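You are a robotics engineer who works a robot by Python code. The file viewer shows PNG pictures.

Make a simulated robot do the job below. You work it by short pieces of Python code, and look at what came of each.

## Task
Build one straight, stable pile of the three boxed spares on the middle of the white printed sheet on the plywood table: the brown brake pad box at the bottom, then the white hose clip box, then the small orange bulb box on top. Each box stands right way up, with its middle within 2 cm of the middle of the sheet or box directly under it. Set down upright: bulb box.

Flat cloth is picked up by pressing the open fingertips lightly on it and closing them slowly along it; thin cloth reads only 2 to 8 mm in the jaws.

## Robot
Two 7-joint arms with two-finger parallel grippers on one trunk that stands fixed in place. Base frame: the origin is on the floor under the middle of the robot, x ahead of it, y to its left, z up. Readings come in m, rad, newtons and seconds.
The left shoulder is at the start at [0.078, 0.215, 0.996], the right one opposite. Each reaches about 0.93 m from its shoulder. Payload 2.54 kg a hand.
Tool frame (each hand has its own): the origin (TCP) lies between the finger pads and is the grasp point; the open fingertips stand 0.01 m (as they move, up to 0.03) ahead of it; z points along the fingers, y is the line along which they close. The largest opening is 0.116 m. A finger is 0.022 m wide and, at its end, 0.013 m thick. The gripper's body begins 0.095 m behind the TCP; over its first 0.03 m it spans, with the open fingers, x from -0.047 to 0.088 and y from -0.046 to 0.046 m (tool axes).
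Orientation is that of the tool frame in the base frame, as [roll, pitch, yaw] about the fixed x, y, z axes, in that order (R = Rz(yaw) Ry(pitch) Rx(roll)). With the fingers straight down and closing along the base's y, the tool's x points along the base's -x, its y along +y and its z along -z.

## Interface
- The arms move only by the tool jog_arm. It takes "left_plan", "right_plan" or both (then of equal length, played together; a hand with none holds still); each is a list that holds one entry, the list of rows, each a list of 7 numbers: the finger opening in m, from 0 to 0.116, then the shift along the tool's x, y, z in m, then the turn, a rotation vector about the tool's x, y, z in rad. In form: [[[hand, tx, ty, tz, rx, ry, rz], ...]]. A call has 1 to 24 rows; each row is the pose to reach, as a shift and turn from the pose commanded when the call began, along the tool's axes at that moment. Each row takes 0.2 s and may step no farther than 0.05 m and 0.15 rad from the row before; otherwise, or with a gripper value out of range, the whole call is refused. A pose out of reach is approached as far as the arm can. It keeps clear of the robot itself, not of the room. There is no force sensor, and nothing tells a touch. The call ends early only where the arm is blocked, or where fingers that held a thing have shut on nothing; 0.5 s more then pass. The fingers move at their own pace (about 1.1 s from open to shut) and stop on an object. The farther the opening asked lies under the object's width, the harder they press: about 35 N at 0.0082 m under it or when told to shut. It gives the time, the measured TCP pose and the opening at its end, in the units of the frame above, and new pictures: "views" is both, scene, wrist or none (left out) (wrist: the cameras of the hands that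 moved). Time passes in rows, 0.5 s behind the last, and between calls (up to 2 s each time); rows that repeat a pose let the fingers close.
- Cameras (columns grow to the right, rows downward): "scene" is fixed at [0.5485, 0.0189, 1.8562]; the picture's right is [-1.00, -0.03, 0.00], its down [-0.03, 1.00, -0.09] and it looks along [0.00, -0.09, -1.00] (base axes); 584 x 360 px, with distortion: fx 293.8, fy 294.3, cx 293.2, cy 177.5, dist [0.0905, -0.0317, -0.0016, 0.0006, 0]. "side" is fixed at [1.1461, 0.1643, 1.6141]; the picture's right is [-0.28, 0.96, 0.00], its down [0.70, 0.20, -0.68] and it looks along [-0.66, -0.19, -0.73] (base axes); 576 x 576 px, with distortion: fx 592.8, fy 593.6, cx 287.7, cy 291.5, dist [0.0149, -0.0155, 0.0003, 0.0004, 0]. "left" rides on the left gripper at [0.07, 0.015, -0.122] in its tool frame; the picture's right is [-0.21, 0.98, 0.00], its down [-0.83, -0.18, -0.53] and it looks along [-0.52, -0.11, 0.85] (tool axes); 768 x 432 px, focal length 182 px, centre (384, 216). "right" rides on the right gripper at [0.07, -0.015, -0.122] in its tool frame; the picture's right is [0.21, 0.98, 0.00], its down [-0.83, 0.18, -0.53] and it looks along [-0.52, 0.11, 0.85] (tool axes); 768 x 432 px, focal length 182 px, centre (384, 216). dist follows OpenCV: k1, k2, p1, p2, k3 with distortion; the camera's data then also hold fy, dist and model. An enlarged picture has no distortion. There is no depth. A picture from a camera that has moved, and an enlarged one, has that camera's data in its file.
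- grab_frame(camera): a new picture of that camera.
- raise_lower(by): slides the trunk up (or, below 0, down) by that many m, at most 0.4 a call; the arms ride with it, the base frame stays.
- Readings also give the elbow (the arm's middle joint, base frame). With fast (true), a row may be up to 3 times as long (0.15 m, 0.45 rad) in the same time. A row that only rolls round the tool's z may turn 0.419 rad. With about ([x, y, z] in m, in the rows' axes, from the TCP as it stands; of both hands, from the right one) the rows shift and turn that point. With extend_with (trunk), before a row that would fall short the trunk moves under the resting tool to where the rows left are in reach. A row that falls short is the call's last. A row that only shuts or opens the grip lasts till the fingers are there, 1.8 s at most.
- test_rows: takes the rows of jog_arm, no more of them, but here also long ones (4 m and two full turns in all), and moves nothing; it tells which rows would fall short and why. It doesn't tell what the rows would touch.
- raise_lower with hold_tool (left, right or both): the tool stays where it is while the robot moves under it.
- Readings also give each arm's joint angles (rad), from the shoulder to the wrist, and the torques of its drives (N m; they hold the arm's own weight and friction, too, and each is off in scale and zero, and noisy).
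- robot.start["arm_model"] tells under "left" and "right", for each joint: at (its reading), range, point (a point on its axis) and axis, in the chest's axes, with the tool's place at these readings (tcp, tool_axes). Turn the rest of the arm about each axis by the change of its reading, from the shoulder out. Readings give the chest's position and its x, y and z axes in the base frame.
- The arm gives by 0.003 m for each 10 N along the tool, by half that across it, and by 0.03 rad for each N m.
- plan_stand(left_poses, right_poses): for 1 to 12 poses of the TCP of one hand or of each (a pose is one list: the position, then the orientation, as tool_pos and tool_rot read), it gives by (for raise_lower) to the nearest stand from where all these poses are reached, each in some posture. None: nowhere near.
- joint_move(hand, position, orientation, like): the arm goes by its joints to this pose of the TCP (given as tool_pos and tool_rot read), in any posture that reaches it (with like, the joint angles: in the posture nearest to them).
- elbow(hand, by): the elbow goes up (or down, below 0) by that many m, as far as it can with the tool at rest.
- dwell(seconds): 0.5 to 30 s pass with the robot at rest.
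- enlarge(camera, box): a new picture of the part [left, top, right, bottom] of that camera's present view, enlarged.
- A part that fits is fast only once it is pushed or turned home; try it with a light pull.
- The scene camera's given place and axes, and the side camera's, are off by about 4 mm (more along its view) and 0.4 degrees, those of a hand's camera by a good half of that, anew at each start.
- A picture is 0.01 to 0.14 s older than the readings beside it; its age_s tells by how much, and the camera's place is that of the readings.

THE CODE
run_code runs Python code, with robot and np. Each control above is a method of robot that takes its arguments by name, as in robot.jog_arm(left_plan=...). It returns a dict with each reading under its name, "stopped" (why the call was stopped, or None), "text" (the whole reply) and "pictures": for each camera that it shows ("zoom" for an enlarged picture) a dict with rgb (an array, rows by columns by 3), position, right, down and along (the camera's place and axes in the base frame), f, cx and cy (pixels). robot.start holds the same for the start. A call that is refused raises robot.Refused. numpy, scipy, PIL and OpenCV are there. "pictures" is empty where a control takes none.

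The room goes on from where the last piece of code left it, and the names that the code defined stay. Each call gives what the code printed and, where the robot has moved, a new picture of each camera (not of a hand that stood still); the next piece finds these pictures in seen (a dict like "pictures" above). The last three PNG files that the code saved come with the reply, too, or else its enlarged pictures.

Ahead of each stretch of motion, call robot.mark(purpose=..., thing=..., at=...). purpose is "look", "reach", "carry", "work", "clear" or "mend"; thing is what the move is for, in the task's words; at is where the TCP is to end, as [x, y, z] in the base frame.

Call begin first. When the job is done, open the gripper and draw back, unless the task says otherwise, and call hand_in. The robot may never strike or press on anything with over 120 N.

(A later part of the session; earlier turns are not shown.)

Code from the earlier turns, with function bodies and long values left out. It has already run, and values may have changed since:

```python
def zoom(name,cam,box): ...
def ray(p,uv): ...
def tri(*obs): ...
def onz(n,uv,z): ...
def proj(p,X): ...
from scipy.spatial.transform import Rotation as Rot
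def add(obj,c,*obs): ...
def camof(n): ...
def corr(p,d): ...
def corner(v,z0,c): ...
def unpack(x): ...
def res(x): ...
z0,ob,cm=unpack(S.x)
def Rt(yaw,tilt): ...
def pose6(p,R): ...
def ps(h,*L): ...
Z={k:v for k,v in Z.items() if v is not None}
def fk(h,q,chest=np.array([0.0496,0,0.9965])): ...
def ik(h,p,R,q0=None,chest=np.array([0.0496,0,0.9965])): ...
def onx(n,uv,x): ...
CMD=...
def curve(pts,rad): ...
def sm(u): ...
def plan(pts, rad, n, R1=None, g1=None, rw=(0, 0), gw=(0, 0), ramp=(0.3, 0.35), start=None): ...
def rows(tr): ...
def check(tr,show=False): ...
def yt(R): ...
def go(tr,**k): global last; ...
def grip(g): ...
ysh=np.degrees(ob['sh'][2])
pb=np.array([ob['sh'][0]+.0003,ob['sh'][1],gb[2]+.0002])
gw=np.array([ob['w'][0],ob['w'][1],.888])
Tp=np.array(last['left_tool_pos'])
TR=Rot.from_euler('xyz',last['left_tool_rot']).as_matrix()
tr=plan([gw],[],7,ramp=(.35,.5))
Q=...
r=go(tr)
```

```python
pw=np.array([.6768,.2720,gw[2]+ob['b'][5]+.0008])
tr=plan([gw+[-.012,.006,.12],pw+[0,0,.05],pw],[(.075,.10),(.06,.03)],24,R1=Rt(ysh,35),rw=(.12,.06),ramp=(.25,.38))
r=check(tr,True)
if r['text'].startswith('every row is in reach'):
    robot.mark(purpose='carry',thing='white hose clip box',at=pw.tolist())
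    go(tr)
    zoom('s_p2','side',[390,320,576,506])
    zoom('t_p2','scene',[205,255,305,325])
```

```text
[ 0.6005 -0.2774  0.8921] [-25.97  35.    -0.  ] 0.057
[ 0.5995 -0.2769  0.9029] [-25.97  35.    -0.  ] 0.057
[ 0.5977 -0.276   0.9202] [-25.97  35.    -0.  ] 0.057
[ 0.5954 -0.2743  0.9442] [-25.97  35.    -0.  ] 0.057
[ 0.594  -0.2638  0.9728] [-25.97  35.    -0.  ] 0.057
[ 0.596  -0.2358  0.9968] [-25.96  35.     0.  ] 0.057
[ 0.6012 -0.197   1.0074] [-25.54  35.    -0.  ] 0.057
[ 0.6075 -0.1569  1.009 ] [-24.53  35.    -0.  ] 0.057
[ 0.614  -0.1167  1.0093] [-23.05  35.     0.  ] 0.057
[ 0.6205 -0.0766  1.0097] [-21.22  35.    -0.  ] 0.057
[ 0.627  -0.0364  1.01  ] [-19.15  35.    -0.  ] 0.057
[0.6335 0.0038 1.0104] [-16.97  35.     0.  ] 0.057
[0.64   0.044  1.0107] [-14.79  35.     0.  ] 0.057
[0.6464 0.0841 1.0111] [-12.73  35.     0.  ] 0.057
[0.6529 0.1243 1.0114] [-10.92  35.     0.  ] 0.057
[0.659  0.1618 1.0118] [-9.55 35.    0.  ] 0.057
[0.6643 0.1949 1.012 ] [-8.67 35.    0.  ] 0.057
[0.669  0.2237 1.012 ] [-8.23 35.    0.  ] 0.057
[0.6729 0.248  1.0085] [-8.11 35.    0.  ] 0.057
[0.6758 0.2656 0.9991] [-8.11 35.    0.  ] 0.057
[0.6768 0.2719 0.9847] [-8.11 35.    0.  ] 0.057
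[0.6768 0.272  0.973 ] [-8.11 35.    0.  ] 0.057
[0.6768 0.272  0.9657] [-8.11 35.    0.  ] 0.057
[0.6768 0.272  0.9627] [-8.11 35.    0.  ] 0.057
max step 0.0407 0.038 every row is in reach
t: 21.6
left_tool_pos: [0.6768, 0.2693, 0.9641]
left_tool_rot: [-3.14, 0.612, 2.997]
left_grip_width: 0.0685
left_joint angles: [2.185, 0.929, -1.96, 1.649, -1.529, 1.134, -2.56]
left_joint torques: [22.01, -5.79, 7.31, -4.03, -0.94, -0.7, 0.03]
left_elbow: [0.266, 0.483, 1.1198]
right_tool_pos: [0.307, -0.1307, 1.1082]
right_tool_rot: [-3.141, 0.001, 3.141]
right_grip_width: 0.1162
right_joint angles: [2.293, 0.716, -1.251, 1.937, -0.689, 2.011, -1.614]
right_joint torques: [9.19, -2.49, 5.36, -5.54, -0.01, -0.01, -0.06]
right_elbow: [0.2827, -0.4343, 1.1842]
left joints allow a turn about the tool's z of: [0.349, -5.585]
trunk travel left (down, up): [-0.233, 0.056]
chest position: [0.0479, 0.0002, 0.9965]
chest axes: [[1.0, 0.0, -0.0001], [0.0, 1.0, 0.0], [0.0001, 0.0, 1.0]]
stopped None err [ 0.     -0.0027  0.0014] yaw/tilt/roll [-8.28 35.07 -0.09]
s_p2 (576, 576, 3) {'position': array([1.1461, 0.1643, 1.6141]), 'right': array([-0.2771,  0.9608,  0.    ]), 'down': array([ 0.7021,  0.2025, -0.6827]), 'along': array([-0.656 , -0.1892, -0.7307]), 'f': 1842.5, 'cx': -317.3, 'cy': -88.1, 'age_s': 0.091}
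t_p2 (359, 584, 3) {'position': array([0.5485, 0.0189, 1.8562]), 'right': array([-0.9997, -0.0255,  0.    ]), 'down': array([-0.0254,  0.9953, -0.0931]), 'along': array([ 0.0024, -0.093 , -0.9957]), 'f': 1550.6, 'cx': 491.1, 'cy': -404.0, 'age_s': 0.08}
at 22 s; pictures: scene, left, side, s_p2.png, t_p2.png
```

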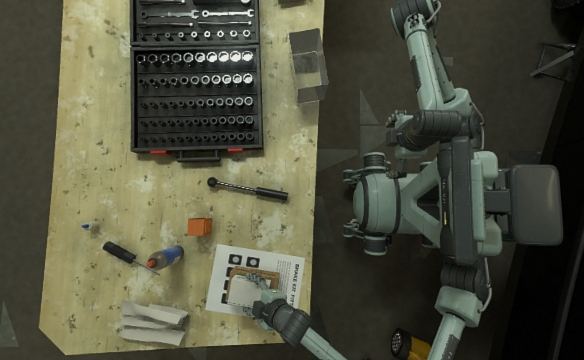

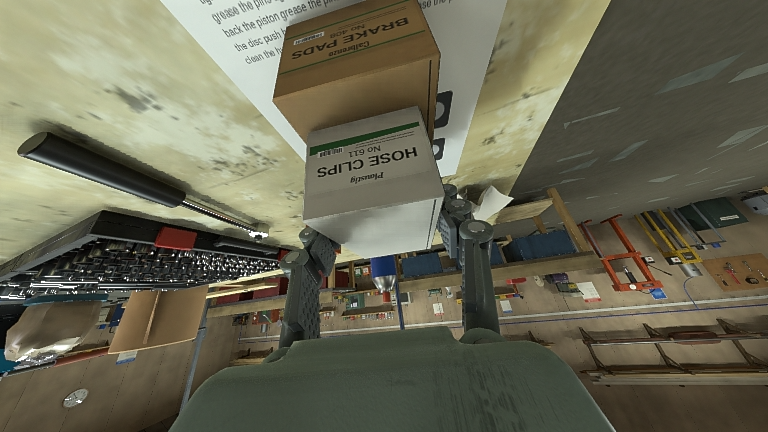

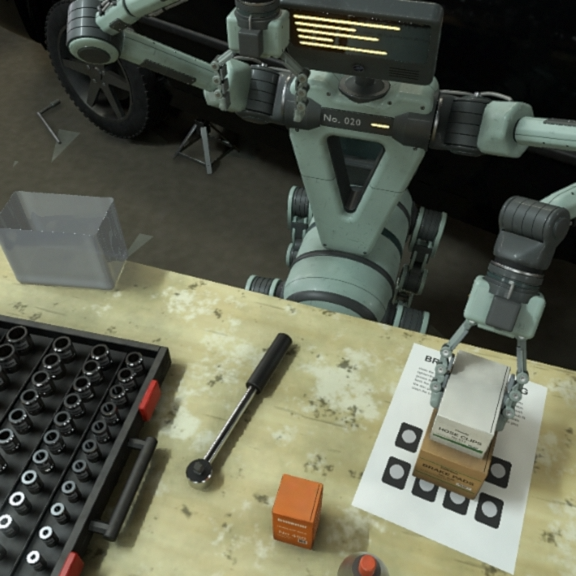

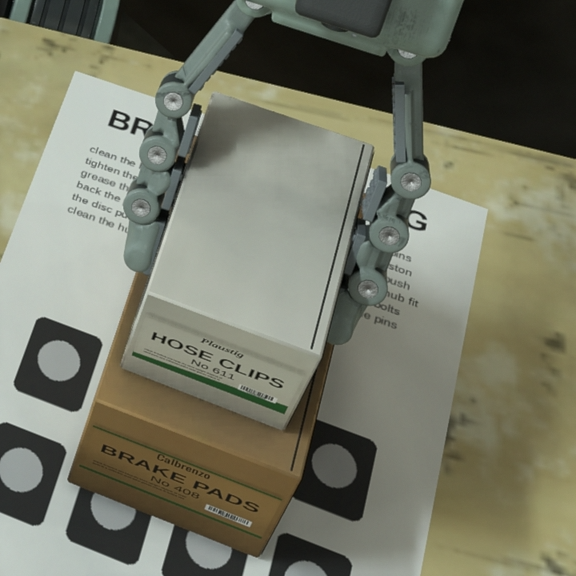

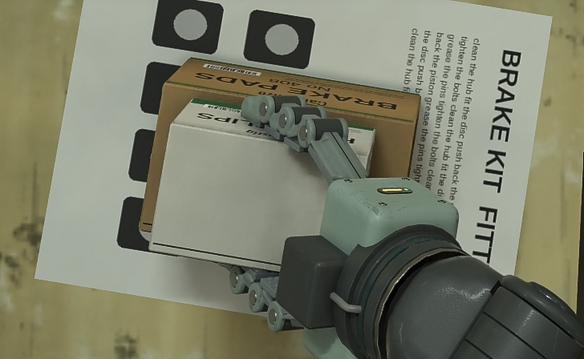

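```python
for n in ['t_p2','s_p2']: Z[n+'_c']=corr(Z[n],cm[camof(n)])
Q=np.array([onz('s_p2_c',uv,.9845) for uv in [(212,94),(374,146),(321,353),(148,292)]]);print(Q,Q.mean(0))
Z['l2_c']=corr(seen['left'],cm['left'])
print('brown near top',onz('l2_c',(272,100),.924),onz('l2_c',(441,54),.924))
print('white near bottom',onz('l2_c',(307,132),.9255),onz('l2_c',(418,105),.9255))
zoom('l_p2','left',[270,50,470,162])
zoom('s_p2b','side',[410,410,506,506])
```

```text
[[0.6228 0.2432 0.9845]
 [0.6315 0.3104 0.9845]
 [0.7366 0.2944 0.9845]
 [0.7281 0.2282 0.9845]] [0.6798 0.269  0.9845]
brown near top [0.5992 0.2401 0.924 ] [0.6119 0.3251 0.924 ]
white near bottom [0.6212 0.2436 0.9255] [0.6314 0.3111 0.9255]
l_p2 (432, 768, 3) {'position': array([0.5536, 0.3037, 1.0249]), 'right': array([0.3137, 0.9417, 0.1213]), 'down': array([ 0.3397, -0.2306,  0.9118]), 'along': array([ 0.8867, -0.2448, -0.3923]), 'f': 700.3, 'cx': 437.8, 'cy': 638.4, 'age_s': 0.099}
s_p2b (576, 576, 3) {'position': array([1.1461, 0.1643, 1.6141]), 'right': array([-0.2771,  0.9608,  0.    ]), 'down': array([ 0.7021,  0.2025, -0.6827]), 'along': array([-0.656 , -0.1892, -0.7307]), 'f': 3566.6, 'cx': -733.9, 'cy': -709.8, 'age_s': 0.091}
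at 22 s; pictures: l_p2.png, s_p2b.png
```

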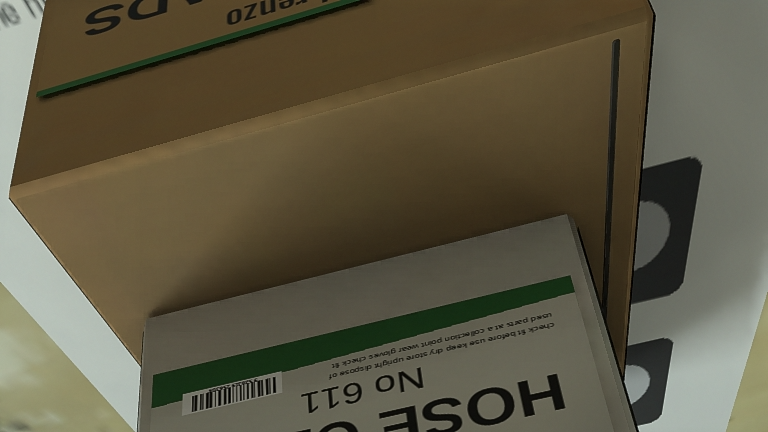

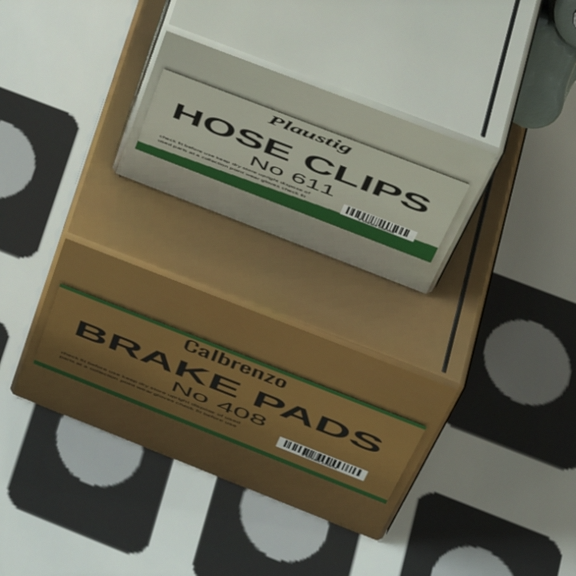

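```python
c=CMD['left'];pw2=pw+[0,0,-.002]
go([dict(p=pw2,R=c['R'],g=c['g'])])
robot.mark(purpose='clear',thing='white hose clip box',at=pw2.tolist())
grip(.090)
yo=np.degrees(ob['o'][2]);Ro=Rt(yo,43)
go_=np.array([ob['o'][0]-.001,ob['o'][1],.900])
tr=plan([pw2+[-.005,0,.095],np.array([.745,.09,1.045]),go_-Ro[:,2]*.10,go_],[(.035,.06),(.06,.04),(.035,.04)],20,R1=Ro,g1=.084,rw=(.08,.10),gw=(.12,.15),ramp=(.25,.4))
r=check(tr,True)
```

```text
t: 22.1
left_tool_pos: [0.6765, 0.2689, 0.9639]
left_tool_rot: [3.139, 0.609, 2.993]
left_grip_width: 0.0685
left_joint angles: [2.183, 0.929, -1.96, 1.651, -1.532, 1.134, -2.562]
left_joint torques: [20.32, -5.26, 5.81, -2.13, -0.22, -0.27, 0.27]
left_elbow: [0.266, 0.483, 1.1198]
right_tool_pos: [0.3068, -0.1309, 1.1082]
right_tool_rot: [-3.141, 0.001, 3.141]
right_grip_width: 0.1162
right_joint angles: [2.293, 0.716, -1.251, 1.937, -0.689, 2.011, -1.614]
right_joint torques: [8.98, -1.9, 5.28, -5.26, -0.02, -0.01, -0.06]
right_elbow: [0.2827, -0.4343, 1.1842]
left joints allow a turn about the tool's z of: [0.349, -5.585]
trunk travel left (down, up): [-0.233, 0.056]
chest position: [0.0478, -0.0, 0.9966]
chest axes: [[1.0, 0.0, 0.0], [0.0, 1.0, 0.0002], [0.0, -0.0002, 1.0]]
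stopped None err [-0.0003 -0.0031  0.0032] yaw/tilt/roll [-8.51 34.89  0.15]
t: 22.8
left_tool_pos: [0.6753, 0.2713, 0.9608]
left_tool_rot: [3.137, 0.609, 2.993]
left_grip_width: 0.0896
left_joint angles: [2.182, 0.93, -1.962, 1.655, -1.536, 1.131, -2.56]
left_joint torques: [21.73, -5.39, 7.03, -3.42, -0.79, -0.64, 0.12]
left_elbow: [0.2683, 0.4835, 1.1188]
right_tool_pos: [0.3068, -0.1308, 1.1082]
right_tool_rot: [-3.141, 0.001, 3.141]
right_grip_width: 0.1162
right_joint angles: [2.293, 0.716, -1.251, 1.937, -0.689, 2.011, -1.614]
right_joint torques: [9.53, -2.21, 5.36, -5.61, -0.01, 0.01, -0.06]
right_elbow: [0.2827, -0.4343, 1.1842]
left joints allow a turn about the tool's z of: [0.349, -5.585]
trunk travel left (down, up): [-0.233, 0.056]
chest position: [0.0477, 0.0001, 0.9964]
chest axes: [[1.0, 0.0, 0.0001], [0.0, 1.0, 0.0001], [-0.0001, -0.0001, 1.0]]
stopped None err [-0.0015 -0.0007  0.0001] yaw/tilt/roll [-8.51 34.89  0.26]
[0.6766 0.272  0.9646] [-8.11 35.    0.  ] 0.09
[0.6761 0.272  0.9748] [-8.11 35.    0.  ] 0.09
[0.6752 0.272  0.9913] [-8.11 35.    0.  ] 0.09
[0.674  0.272  1.0142] [-8.11 35.    0.  ] 0.09
[0.6756 0.2644 1.0414] [-8.11 35.    0.  ] 0.09
[0.6862 0.2364 1.0522] [-7.69 35.4   0.04] 0.09
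[0.6982 0.2063 1.0518] [-6.71 36.33  0.11] 0.0896
[0.7103 0.1763 1.0501] [-5.32 37.61  0.17] 0.0883
[0.7224 0.1462 1.0483] [-3.73 39.07  0.2 ] 0.0867
[0.7358 0.1171 1.0435] [-2.11 40.52  0.17] 0.0851
[0.7524 0.0944 1.0282] [-0.67 41.78  0.11] 0.0841
[0.7691 0.0883 1.0016] [ 0.36 42.67  0.03] 0.084
[0.7855 0.0877 0.976 ] [ 0.74 43.    0.  ] 0.084
[0.8019 0.0875 0.9553] [ 0.75 43.    0.  ] 0.084
[0.817  0.0877 0.9386] [ 0.75 43.    0.  ] 0.084
[0.8296 0.0878 0.9251] [ 0.75 43.    0.  ] 0.084
[0.8395 0.088  0.9144] [ 0.75 43.    0.  ] 0.084
[0.8467 0.0881 0.9067] [ 0.75 43.    0.  ] 0.084
[0.8512 0.0881 0.9019] [ 0.75 43.    0.  ] 0.084
[0.853  0.0882 0.9   ] [ 0.75 43.    0.  ] 0.084
max step 0.0324 0.038 every row is in reach
at 23 s; pictures: scene, left, side
```

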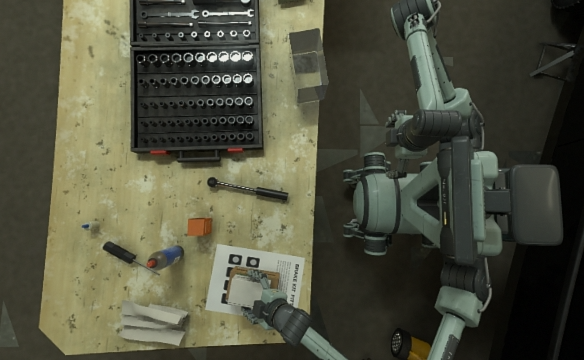

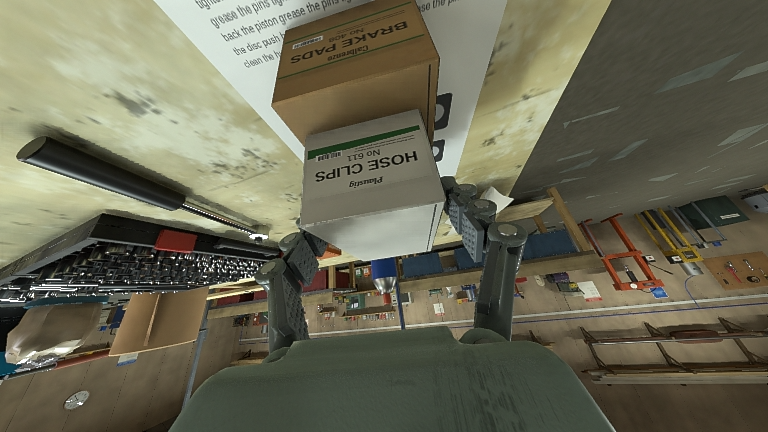

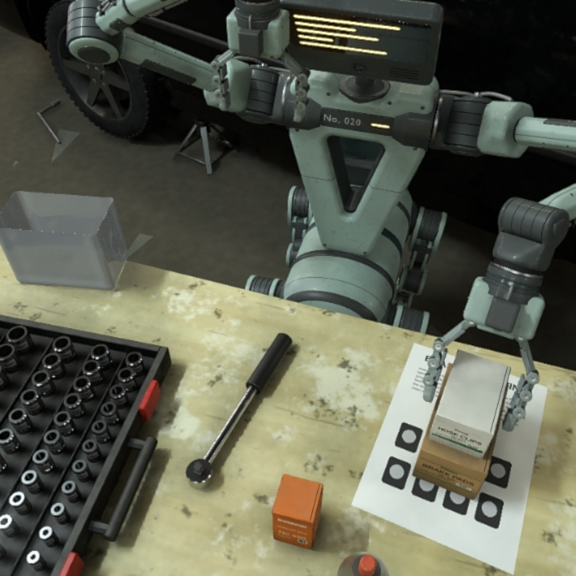

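```python
tr=plan([pw2+[-.005,0,.105],np.array([.745,.09,1.05]),go_-Ro[:,2]*.10,go_],[(.035,.06),(.06,.04),(.035,.04)],20,R1=Ro,g1=.084,rw=(.09,.10),gw=(.12,.15),ramp=(.25,.4))
r=check(tr)
if r['text'].startswith('every row is in reach'):
    robot.mark(purpose='reach',thing='small orange bulb box',at=go_.tolist())
    go(tr)
    zoom('s_o1','side',[230,426,380,576])
    zoom('s_p3','side',[390,320,576,506])
    zoom('t_p3','scene',[165,200,325,330])
```

```text
max step 0.0335 0.039 every row is in reach
t: 27.2
left_tool_pos: [0.8527, 0.0873, 0.9012]
left_tool_rot: [3.142, 0.753, -3.129]
left_grip_width: 0.0849
left_joint angles: [1.885, 0.22, -1.998, 0.948, -1.665, 0.916, -2.276]
left_joint torques: [32.51, 1.72, 4.97, -4.96, -1.1, -0.63, 0.14]
left_elbow: [0.4092, 0.2699, 1.0964]
right_tool_pos: [0.3069, -0.1307, 1.1082]
right_tool_rot: [-3.141, 0.001, 3.141]
right_grip_width: 0.1162
right_joint angles: [2.293, 0.716, -1.251, 1.939, -0.689, 2.009, -1.613]
right_joint torques: [8.9, -1.84, 5.31, -5.64, 0.02, 0.02, -0.07]
right_elbow: [0.2827, -0.4343, 1.1842]
left joints allow a turn about the tool's z of: [0.698, -5.236]
trunk travel left (down, up): [-0.233, 0.056]
chest position: [0.0479, 0.0002, 0.9968]
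chest axes: [[1.0, 0.0, -0.0001], [0.0, 1.0, 0.0], [0.0001, 0.0, 1.0]]
stopped None err [-0.0003 -0.0009  0.0012] yaw/tilt/roll [ 0.72 43.14 -0.02]
s_o1 (576, 576, 3) {'position': array([1.1461, 0.1643, 1.6141]), 'right': array([-0.2771,  0.9608,  0.    ]), 'down': array([ 0.7021,  0.2025, -0.6827]), 'along': array([-0.656 , -0.1892, -0.7307]), 'f': 2278.2, 'cx': 221.7, 'cy': -514.0, 'age_s': 0.07}
s_p3 (576, 576, 3) {'position': array([1.1461, 0.1643, 1.6141]), 'right': array([-0.2771,  0.9608,  0.    ]), 'down': array([ 0.7021,  0.2025, -0.6827]), 'along': array([-0.656 , -0.1892, -0.7307]), 'f': 1842.5, 'cx': -317.3, 'cy': -88.1, 'age_s': 0.07}
t_p3 (359, 584, 3) {'position': array([0.5485, 0.0189, 1.8562]), 'right': array([-0.9997, -0.0255,  0.    ]), 'down': array([-0.0254,  0.9953, -0.0931]), 'along': array([ 0.0024, -0.093 , -0.9957]), 'f': 830.6, 'cx': 425.6, 'cy': -62.8, 'age_s': 0.092}
at 27 s; pictures: scene, left, side, s_o1.png, s_p3.png, t_p3.png
```

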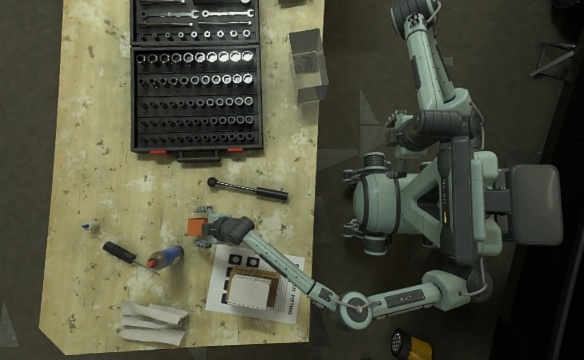

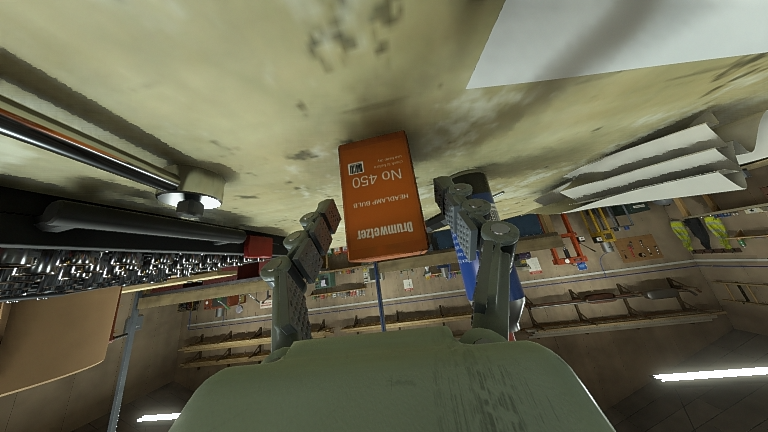

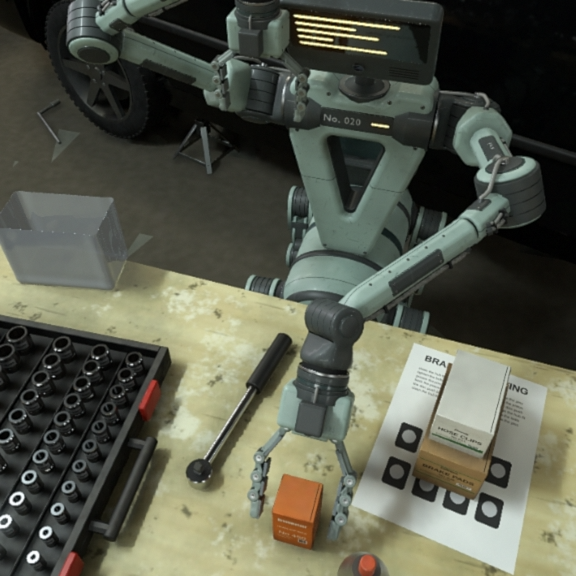

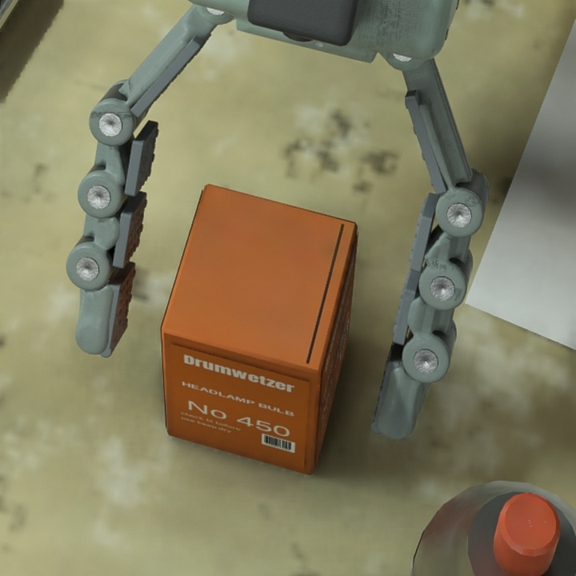

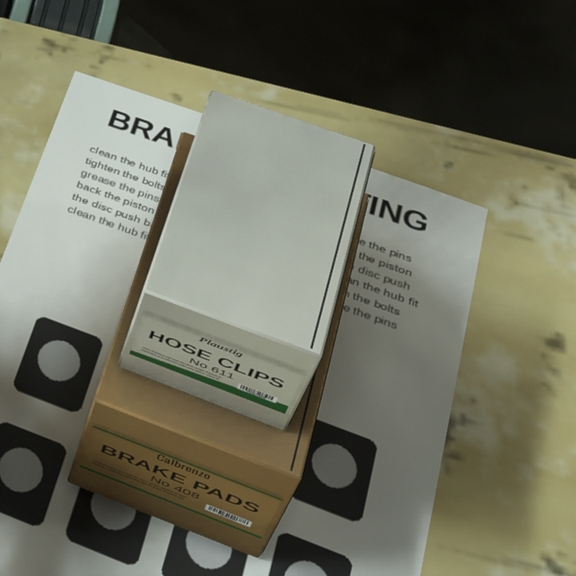

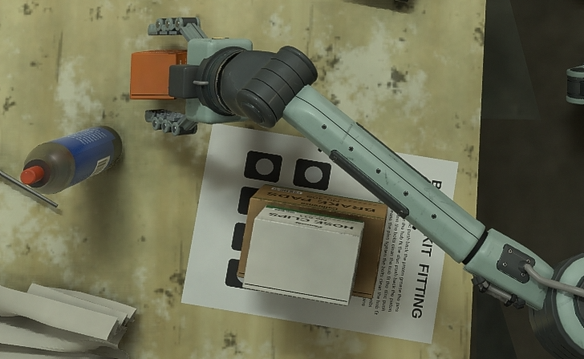

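```python
for n in ['t_p3','s_p3']: Z[n+'_c']=corr(Z[n],cm[camof(n)])
Q=np.array([tri(('t_p3_c',a),('s_p3_c',b))[0] for a,b in [((360,236),(212,90)),((349,305),(375,146)),((242,286),(321,354)),((254,219),(143,290))]]);print('white top',Q,Q.mean(0))
wt=Q.mean(0)
grip(.044)
Z['l3_c']=corr(robot.grab_frame(camera='left')['pictures']['left'],cm['left'])
for c in [(-1,-1,0),(-1,1,0),(-1,-1,1),(-1,1,1)]:print(c,proj(Z['l3_c'],corner(ob['o'],z0,c)))
zoom('s_o2','side',[230,426,380,576])
```

```text
white top [[0.6192 0.2429 0.9827]
 [0.629  0.3112 0.9814]
 [0.7374 0.2937 0.9848]
 [0.7276 0.2266 0.9844]] [0.6783 0.2686 0.9833]
t: 28.4
left_tool_pos: [0.8532, 0.0883, 0.9021]
left_tool_rot: [3.142, 0.753, -3.129]
left_grip_width: 0.0486
left_joint angles: [1.887, 0.222, -1.998, 0.948, -1.665, 0.915, -2.276]
left_joint torques: [31.79, 1.18, 4.94, -4.49, -0.9, -0.55, 0.04]
left_elbow: [0.4078, 0.273, 1.0954]
right_tool_pos: [0.3069, -0.1307, 1.1082]
right_tool_rot: [-3.141, 0.001, 3.141]
right_grip_width: 0.1162
right_joint angles: [2.293, 0.716, -1.251, 1.939, -0.689, 2.009, -1.613]
right_joint torques: [9.21, -2.1, 5.38, -5.58, 0.0, 0.01, -0.05]
right_elbow: [0.2827, -0.4343, 1.1842]
left joints allow a turn about the tool's z of: [0.698, -5.236]
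trunk travel left (down, up): [-0.233, 0.056]
chest position: [0.0478, 0.0002, 0.9969]
chest axes: [[1.0, 0.0, 0.0], [0.0, 1.0, 0.0], [0.0, 0.0, 1.0]]
stopped None err [0.0002 0.0001 0.0021] yaw/tilt/roll [ 0.72 43.14 -0.02]
(-1, -1, 0) [333.3056 144.1114]
(-1, 1, 0) [400.9691 127.9538]
(-1, -1, 1) [342.9893 261.8604]
(-1, 1, 1) [425.6254 248.7908]
s_o2 (576, 576, 3) {'position': array([1.1461, 0.1643, 1.6141]), 'right': array([-0.2771,  0.9608,  0.    ]), 'down': array([ 0.7021,  0.2025, -0.6827]), 'along': array([-0.656 , -0.1892, -0.7307]), 'f': 2278.2, 'cx': 221.7, 'cy': -514.0, 'age_s': 0.073}
at 28 s; pictures: scene, left, side, s_o2.png
```

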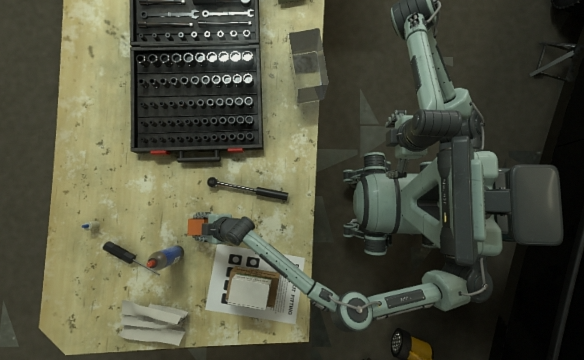

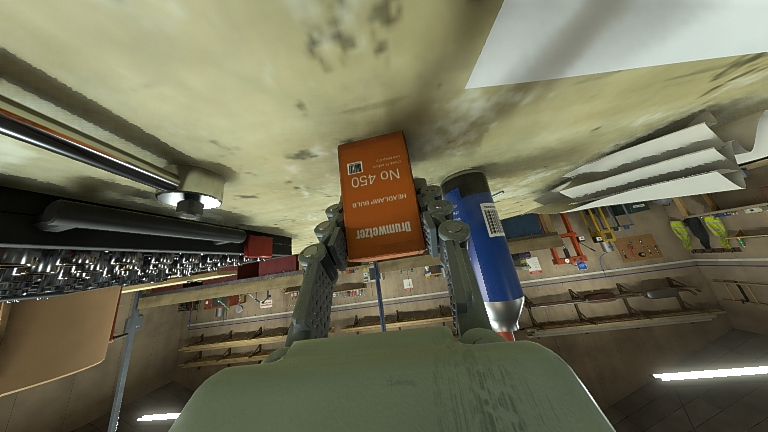

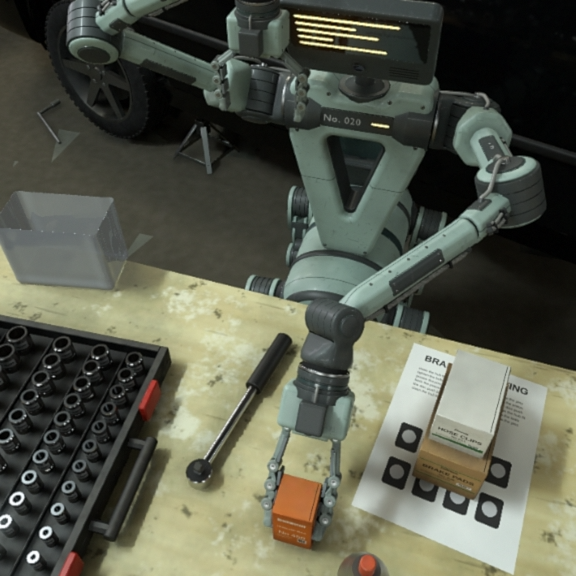

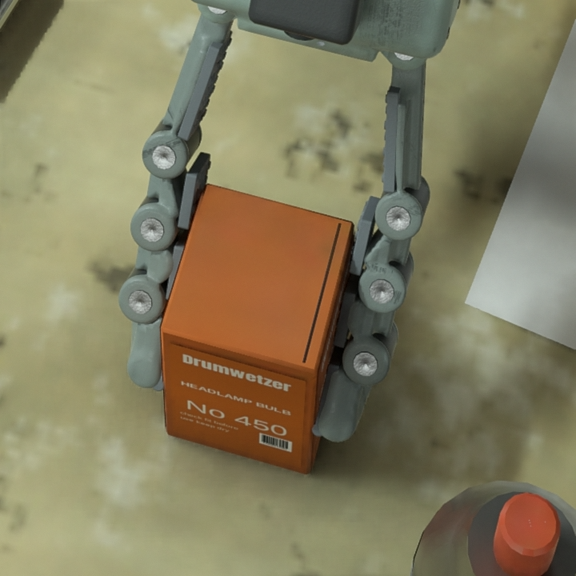

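```python
po=np.array([.6775,.2705,1.0358])
tr=plan([np.array([.83,.092,1.085]),po+[0,0,.05],po],[(.085,.07),(.05,.03)],21,R1=Rt(-8.4,43),rw=(.10,.06),ramp=(.27,.45))
r=check(tr,True)
if r['text'].startswith('every row is in reach'):
    robot.mark(purpose='carry',thing='small orange bulb box',at=po.tolist())
    go(tr)
    zoom('s_p4','side',[390,300,576,486])
    zoom('t_p4','scene',[205,255,305,325])
    zoom('l_p4','left',[300,80,460,170])
```

```text
[0.8526 0.0882 0.9034] [ 0.75 43.    0.  ] 0.044
[0.8515 0.0884 0.9122] [ 0.75 43.    0.  ] 0.044
[0.8497 0.0887 0.9264] [ 0.75 43.    0.  ] 0.044
[0.8473 0.0891 0.9461] [ 0.75 43.    0.  ] 0.044
[0.8441 0.0896 0.9713] [ 0.75 43.    0.  ] 0.044
[0.8404 0.0903 1.0016] [ 0.74 43.    0.  ] 0.044
[0.8345 0.0933 1.0325] [ 0.35 43.    0.  ] 0.044
[0.8234 0.1028 1.0605] [-0.61 43.    0.  ] 0.044
[0.806  0.1209 1.0793] [-1.95 43.    0.  ] 0.044
[0.7855 0.1441 1.0852] [-3.51 43.    0.  ] 0.044
[0.7649 0.1682 1.0853] [-5.1 43.   0. ] 0.044
[0.7445 0.1921 1.0854] [-6.53 43.    0.  ] 0.044
[0.7259 0.2138 1.0855] [-7.58 43.    0.  ] 0.044
[0.7095 0.2331 1.0856] [-8.18 43.   -0.  ] 0.044
[0.6953 0.2497 1.0837] [-8.4 43.  -0. ] 0.044
[0.6841 0.2628 1.0767] [-8.4 43.  -0. ] 0.044
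[0.6783 0.2696 1.0644] [-8.4 43.  -0. ] 0.044
[0.6775 0.2705 1.0524] [-8.4 43.  -0. ] 0.044
[0.6775 0.2705 1.0436] [-8.4 43.  -0. ] 0.044
[0.6775 0.2705 1.0381] [-8.4 43.  -0. ] 0.044
[0.6775 0.2705 1.0358] [-8.4 43.  -0. ] 0.044
max step 0.0317 0.028 every row is in reach
t: 32.9
left_tool_pos: [0.6786, 0.2702, 1.0355]
left_tool_rot: [-3.141, 0.753, 2.994]
left_grip_width: 0.0486
left_joint angles: [2.258, 0.951, -1.899, 1.658, -1.56, 1.134, -2.553]
left_joint torques: [19.81, -6.25, 6.72, -3.88, -0.82, -0.64, 0.0]
left_elbow: [0.2501, 0.4885, 1.1283]
right_tool_pos: [0.3067, -0.1308, 1.1083]
right_tool_rot: [-3.141, 0.001, 3.141]
right_grip_width: 0.1162
right_joint angles: [2.293, 0.716, -1.251, 1.939, -0.689, 2.011, -1.613]
right_joint torques: [9.15, -2.33, 5.31, -5.47, 0.0, 0.0, -0.05]
right_elbow: [0.2827, -0.4343, 1.1842]
left joints allow a turn about the tool's z of: [0.349, -5.585]
trunk travel left (down, up): [-0.233, 0.056]
chest position: [0.0477, 0.0001, 0.9967]
chest axes: [[1.0, 0.0, 0.0002], [0.0, 1.0, 0.0001], [-0.0002, -0.0001, 1.0]]
stopped None err [ 0.0011 -0.0003 -0.0003] yaw/tilt/roll [-8.46 43.14 -0.03]
s_p4 (576, 576, 3) {'position': array([1.1461, 0.1643, 1.6141]), 'right': array([-0.2771,  0.9608,  0.    ]), 'down': array([ 0.7021,  0.2025, -0.6827]), 'along': array([-0.656 , -0.1892, -0.7307]), 'f': 1841.7, 'cx': -317.0, 'cy': -26.3, 'age_s': 0.099}
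t_p4 (359, 584, 3) {'position': array([0.5485, 0.0189, 1.8562]), 'right': array([-0.9997, -0.0255,  0.    ]), 'down': array([-0.0254,  0.9953, -0.0931]), 'along': array([ 0.0024, -0.093 , -0.9957]), 'f': 1550.6, 'cx': 491.1, 'cy': -404.0, 'age_s': 0.087}
l_p4 (432, 768, 3) {'position': array([0.5474, 0.3048, 1.0781]), 'right': array([0.297 , 0.9435, 0.1469]), 'down': array([ 0.2086, -0.2141,  0.9542]), 'along': array([ 0.9318, -0.2528, -0.2604]), 'f': 875.4, 'cx': 403.2, 'cy': 652.8, 'age_s': 0.107}
at 33 s; pictures: scene, left, side, s_p4.png, t_p4.png, l_p4.png
```

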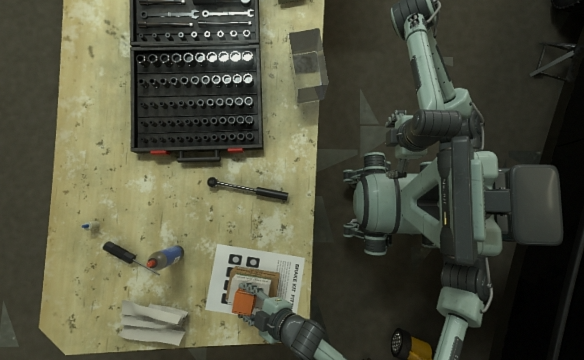

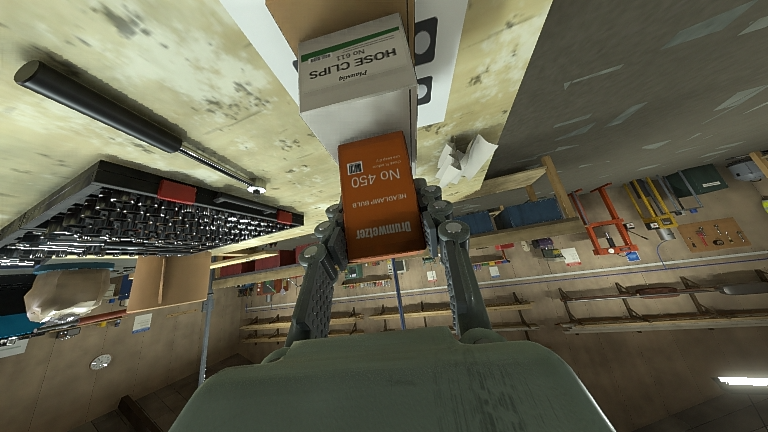

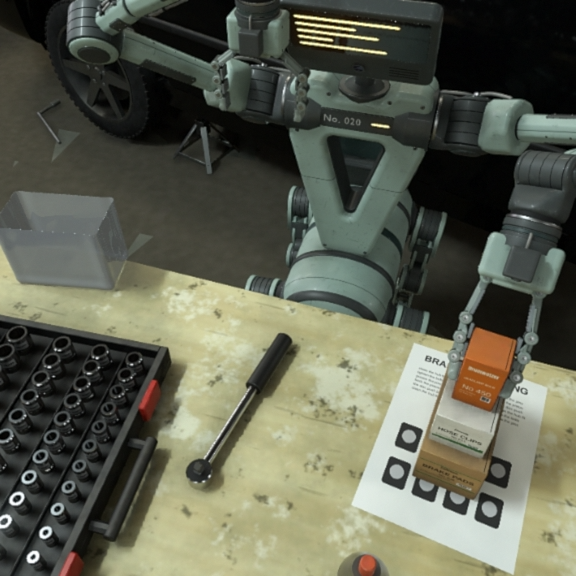

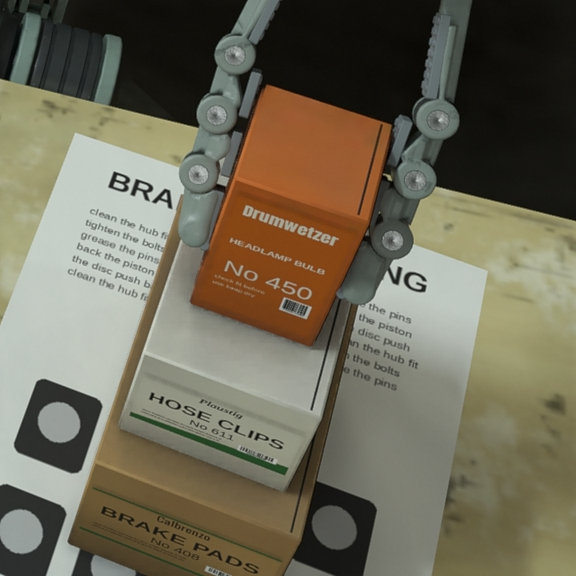

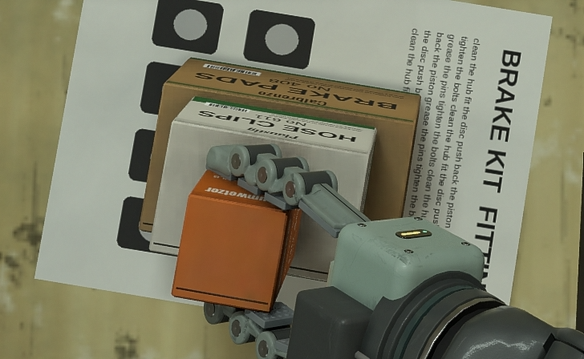

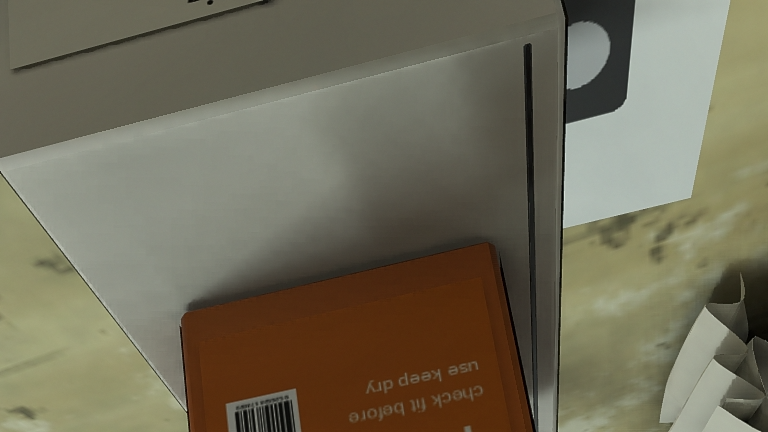

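```python
for n in ['t_p4','s_p4','l_p4']: Z[n+'_c']=corr(Z[n],cm[camof(n)])
u=np.array([np.cos(np.radians(-8.4)),np.sin(np.radians(-8.4)),0])
for z in (.982,.984,.986,.988):
    wf=np.mean([onz('s_p4_c',p,z) for p in [(144,352),(321,415)]],0);wr=np.mean([onz('l_p4_c',p,z) for p in [(0,164),(562,22)]],0)
    of=np.mean([onz('s_p4_c',p,z) for p in [(190,303),(313,346)]],0);orr=np.mean([onz('l_p4_c',p,z) for p in [(181,313),(495,241)]],0)
    print(z,'white len',(wf-wr)@u,'orange len',(of-orr)@u,'offset',(of+orr-wf-wr)/2)
Q=np.array([tri(('t_p4_c',a),('s_p4_c',b))[0] for a,b in [((289,212),(264,85)),((272,309),(392,124)),((171,295),(364,221)),((189,197),(232,180))]]);print('orange top',Q,Q.mean(0),Q.mean(0)-wt,ob['o'][5])
```

```text
0.982 white len 0.10434960966578592 orange len 0.04138947894996885 offset [0.002  0.0001 0.    ]
0.984 white len 0.10744362371802128 orange len 0.04528897413204567 offset [0.0017 0.0001 0.    ]
0.986 white len 0.11053763777025677 orange len 0.04918846931412248 offset [0.0014 0.0002 0.    ]
0.988 white len 0.11363165182249203 orange len 0.0530879644961993 offset [0.0011 0.0002 0.    ]
orange top [[0.6512 0.2489 1.0665]
 [0.6581 0.2955 1.0673]
 [0.7075 0.288  1.0687]
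 [0.7006 0.2417 1.067 ]] [0.6794 0.2685 1.0674] [ 0.0011 -0.      0.084 ] 0.08380204207323325
at 33 s; pictures: none, as the robot has not moved
```

```python
R_=CMD['left']['R'];end=po-R_[:,2]*.10+np.array([-.07,.01,.025])
st=dict(CMD['left']);st['g']=.085
tr=plan([po-R_[:,2]*.10,end],[(.03,.03)],10,g1=.116,gw=(.03,.01),start=st)
r=check(tr)
assert r['text'].startswith('every row is in reach')
robot.mark(purpose='clear',thing='small orange bulb box',at=end.tolist())
grip(.085)
assert last['left_grip_width']>.075
go(tr)
zoom('s_f','side',[330,310,576,576])
zoom('t_f','scene',[190,235,320,335])
```

```text
max step 0.0255 0.0 every row is in reach
t: 33.8
left_tool_pos: [0.6786, 0.2704, 1.0351]
left_tool_rot: [-3.141, 0.753, 2.994]
left_grip_width: 0.0853
left_joint angles: [2.258, 0.951, -1.899, 1.66, -1.56, 1.134, -2.553]
left_joint torques: [20.96, -7.05, 6.76, -4.13, -0.75, -0.72, 0.06]
left_elbow: [0.2501, 0.4885, 1.1283]
right_tool_pos: [0.3069, -0.1307, 1.1082]
right_tool_rot: [-3.141, 0.001, 3.141]
right_grip_width: 0.1162
right_joint angles: [2.293, 0.716, -1.251, 1.939, -0.689, 2.011, -1.613]
right_joint torques: [9.28, -2.15, 5.33, -5.55, 0.01, 0.01, -0.06]
right_elbow: [0.2827, -0.4343, 1.1842]
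left joints allow a turn about the tool's z of: [0.349, -5.585]
trunk travel left (down, up): [-0.233, 0.056]
chest position: [0.0478, 0.0002, 0.9966]
chest axes: [[1.0, 0.0, 0.0], [0.0, 1.0, 0.0], [0.0, 0.0, 1.0]]
stopped None err [ 0.0011 -0.0001 -0.0007] yaw/tilt/roll [-8.46 43.14 -0.03]
t: 36.1
left_tool_pos: [0.5377, 0.2917, 1.1339]
left_tool_rot: [-3.137, 0.75, 2.999]
left_grip_width: 0.1156
left_joint angles: [2.562, 1.131, -1.81, 1.861, -1.398, 1.461, -2.536]
left_joint torques: [14.23, -11.51, 5.54, -5.52, -0.77, -0.58, 0.0]
left_elbow: [0.1724, 0.5239, 1.1322]
right_tool_pos: [0.3068, -0.1307, 1.1083]
right_tool_rot: [-3.141, 0.001, 3.141]
right_grip_width: 0.1162
right_joint angles: [2.293, 0.716, -1.25, 1.936, -0.689, 2.011, -1.613]
right_joint torques: [9.46, -2.45, 5.28, -5.38, -0.02, 0.01, -0.06]
right_elbow: [0.2827, -0.4343, 1.1842]
left joints allow a turn about the tool's z of: [0.349, -5.585]
trunk travel left (down, up): [-0.233, 0.056]
chest position: [0.0492, -0.0004, 0.9951]
chest axes: [[1.0, 0.0, 0.0], [0.0, 1.0, 0.0], [0.0, 0.0, 1.0]]
stopped None err [-0.0023  0.0012 -0.    ] yaw/tilt/roll [-8.17 42.97 -0.26]
s_f (576, 576, 3) {'position': array([1.1461, 0.1643, 1.6141]), 'right': array([-0.2771,  0.9608,  0.    ]), 'down': array([ 0.7021,  0.2025, -0.6827]), 'along': array([-0.656 , -0.1892, -0.7307]), 'f': 1289.1, 'cx': -57.6, 'cy': -40.0, 'age_s': 0.089}
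t_f (359, 584, 3) {'position': array([0.5485, 0.0189, 1.8562]), 'right': array([-0.9997, -0.0255,  0.    ]), 'down': array([-0.0254,  0.9953, -0.0931]), 'along': array([ 0.0024, -0.093 , -0.9957]), 'f': 1086.2, 'cx': 431.0, 'cy': -210.1, 'age_s': 0.077}
at 36 s; pictures: scene, left, side, s_f.png, t_f.png
```

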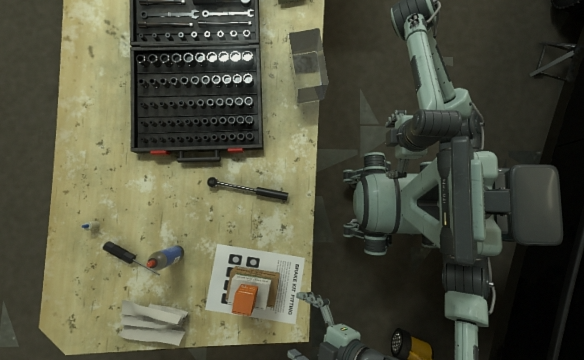

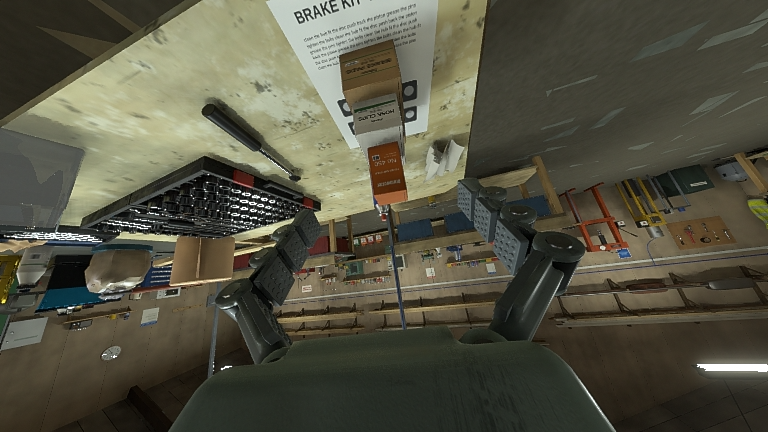

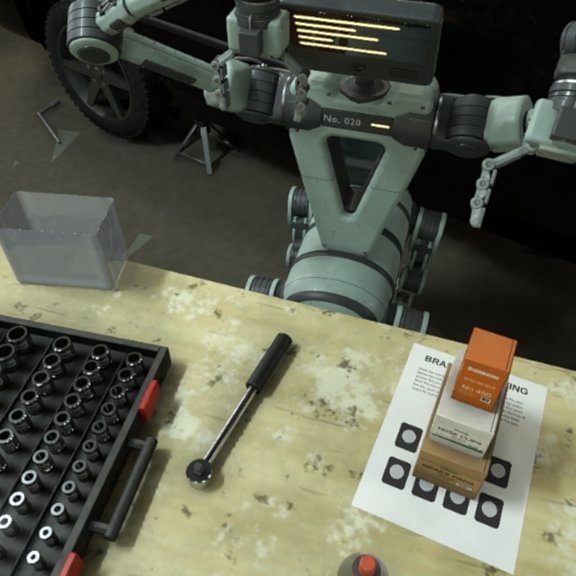

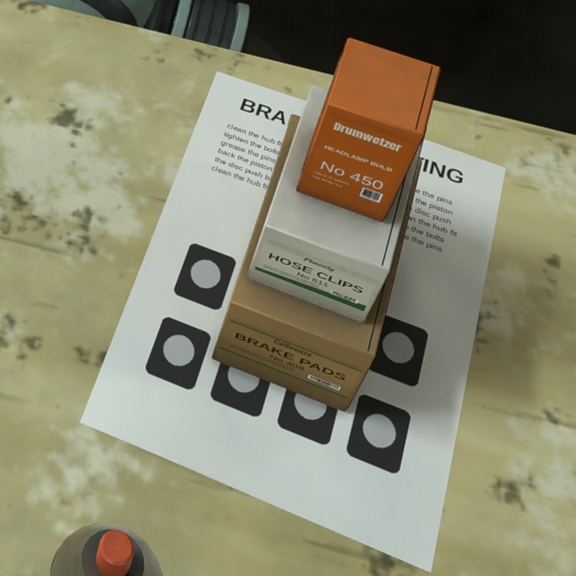

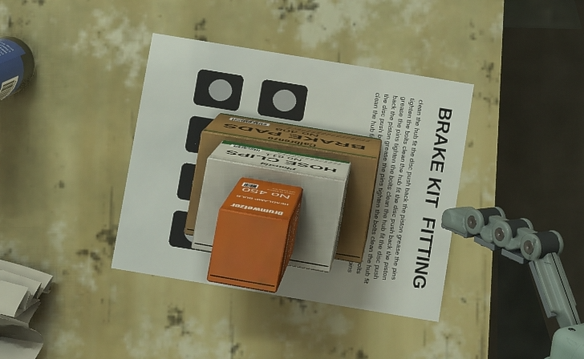

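```python
for n in ['t_f','s_f']: Z[n+'_c']=corr(Z[n],cm[camof(n)])
def ctr(L):return np.mean([tri(('t_f_c',a),('s_f_c',b))[0] for a,b in L],0)
cs=ctr([((473,84),(217,71)),((439,321),(505,169)),((111,268),(431,572)),((153,33),(80,422))])
cb=ctr([((377,157),(291,114)),((184,234),(376,355))])
cw=ctr([((345,180),(312,85)),((191,246),(389,268))])
co=ctr([((289,221),(348,38)),((277,291),(439,67)),((206,281),(420,135)),((218,211),(326,106))])
print(cs,cb,cw,co,[round(1000*np.linalg.norm((a-b)[:2]),1) for a,b in [(cs,cb),(cb,cw),(cw,co)]])
```

```text
[0.6761 0.2729 0.85  ] [0.677  0.2707 0.9243] [0.6783 0.268  0.984 ] [0.68   0.2688 1.0671] [np.float64(2.4), np.float64(3.0), np.float64(1.9)]
at 36 s; pictures: none, as the robot has not moved
```

Request:
hand_in()

```text
Handed in.
```

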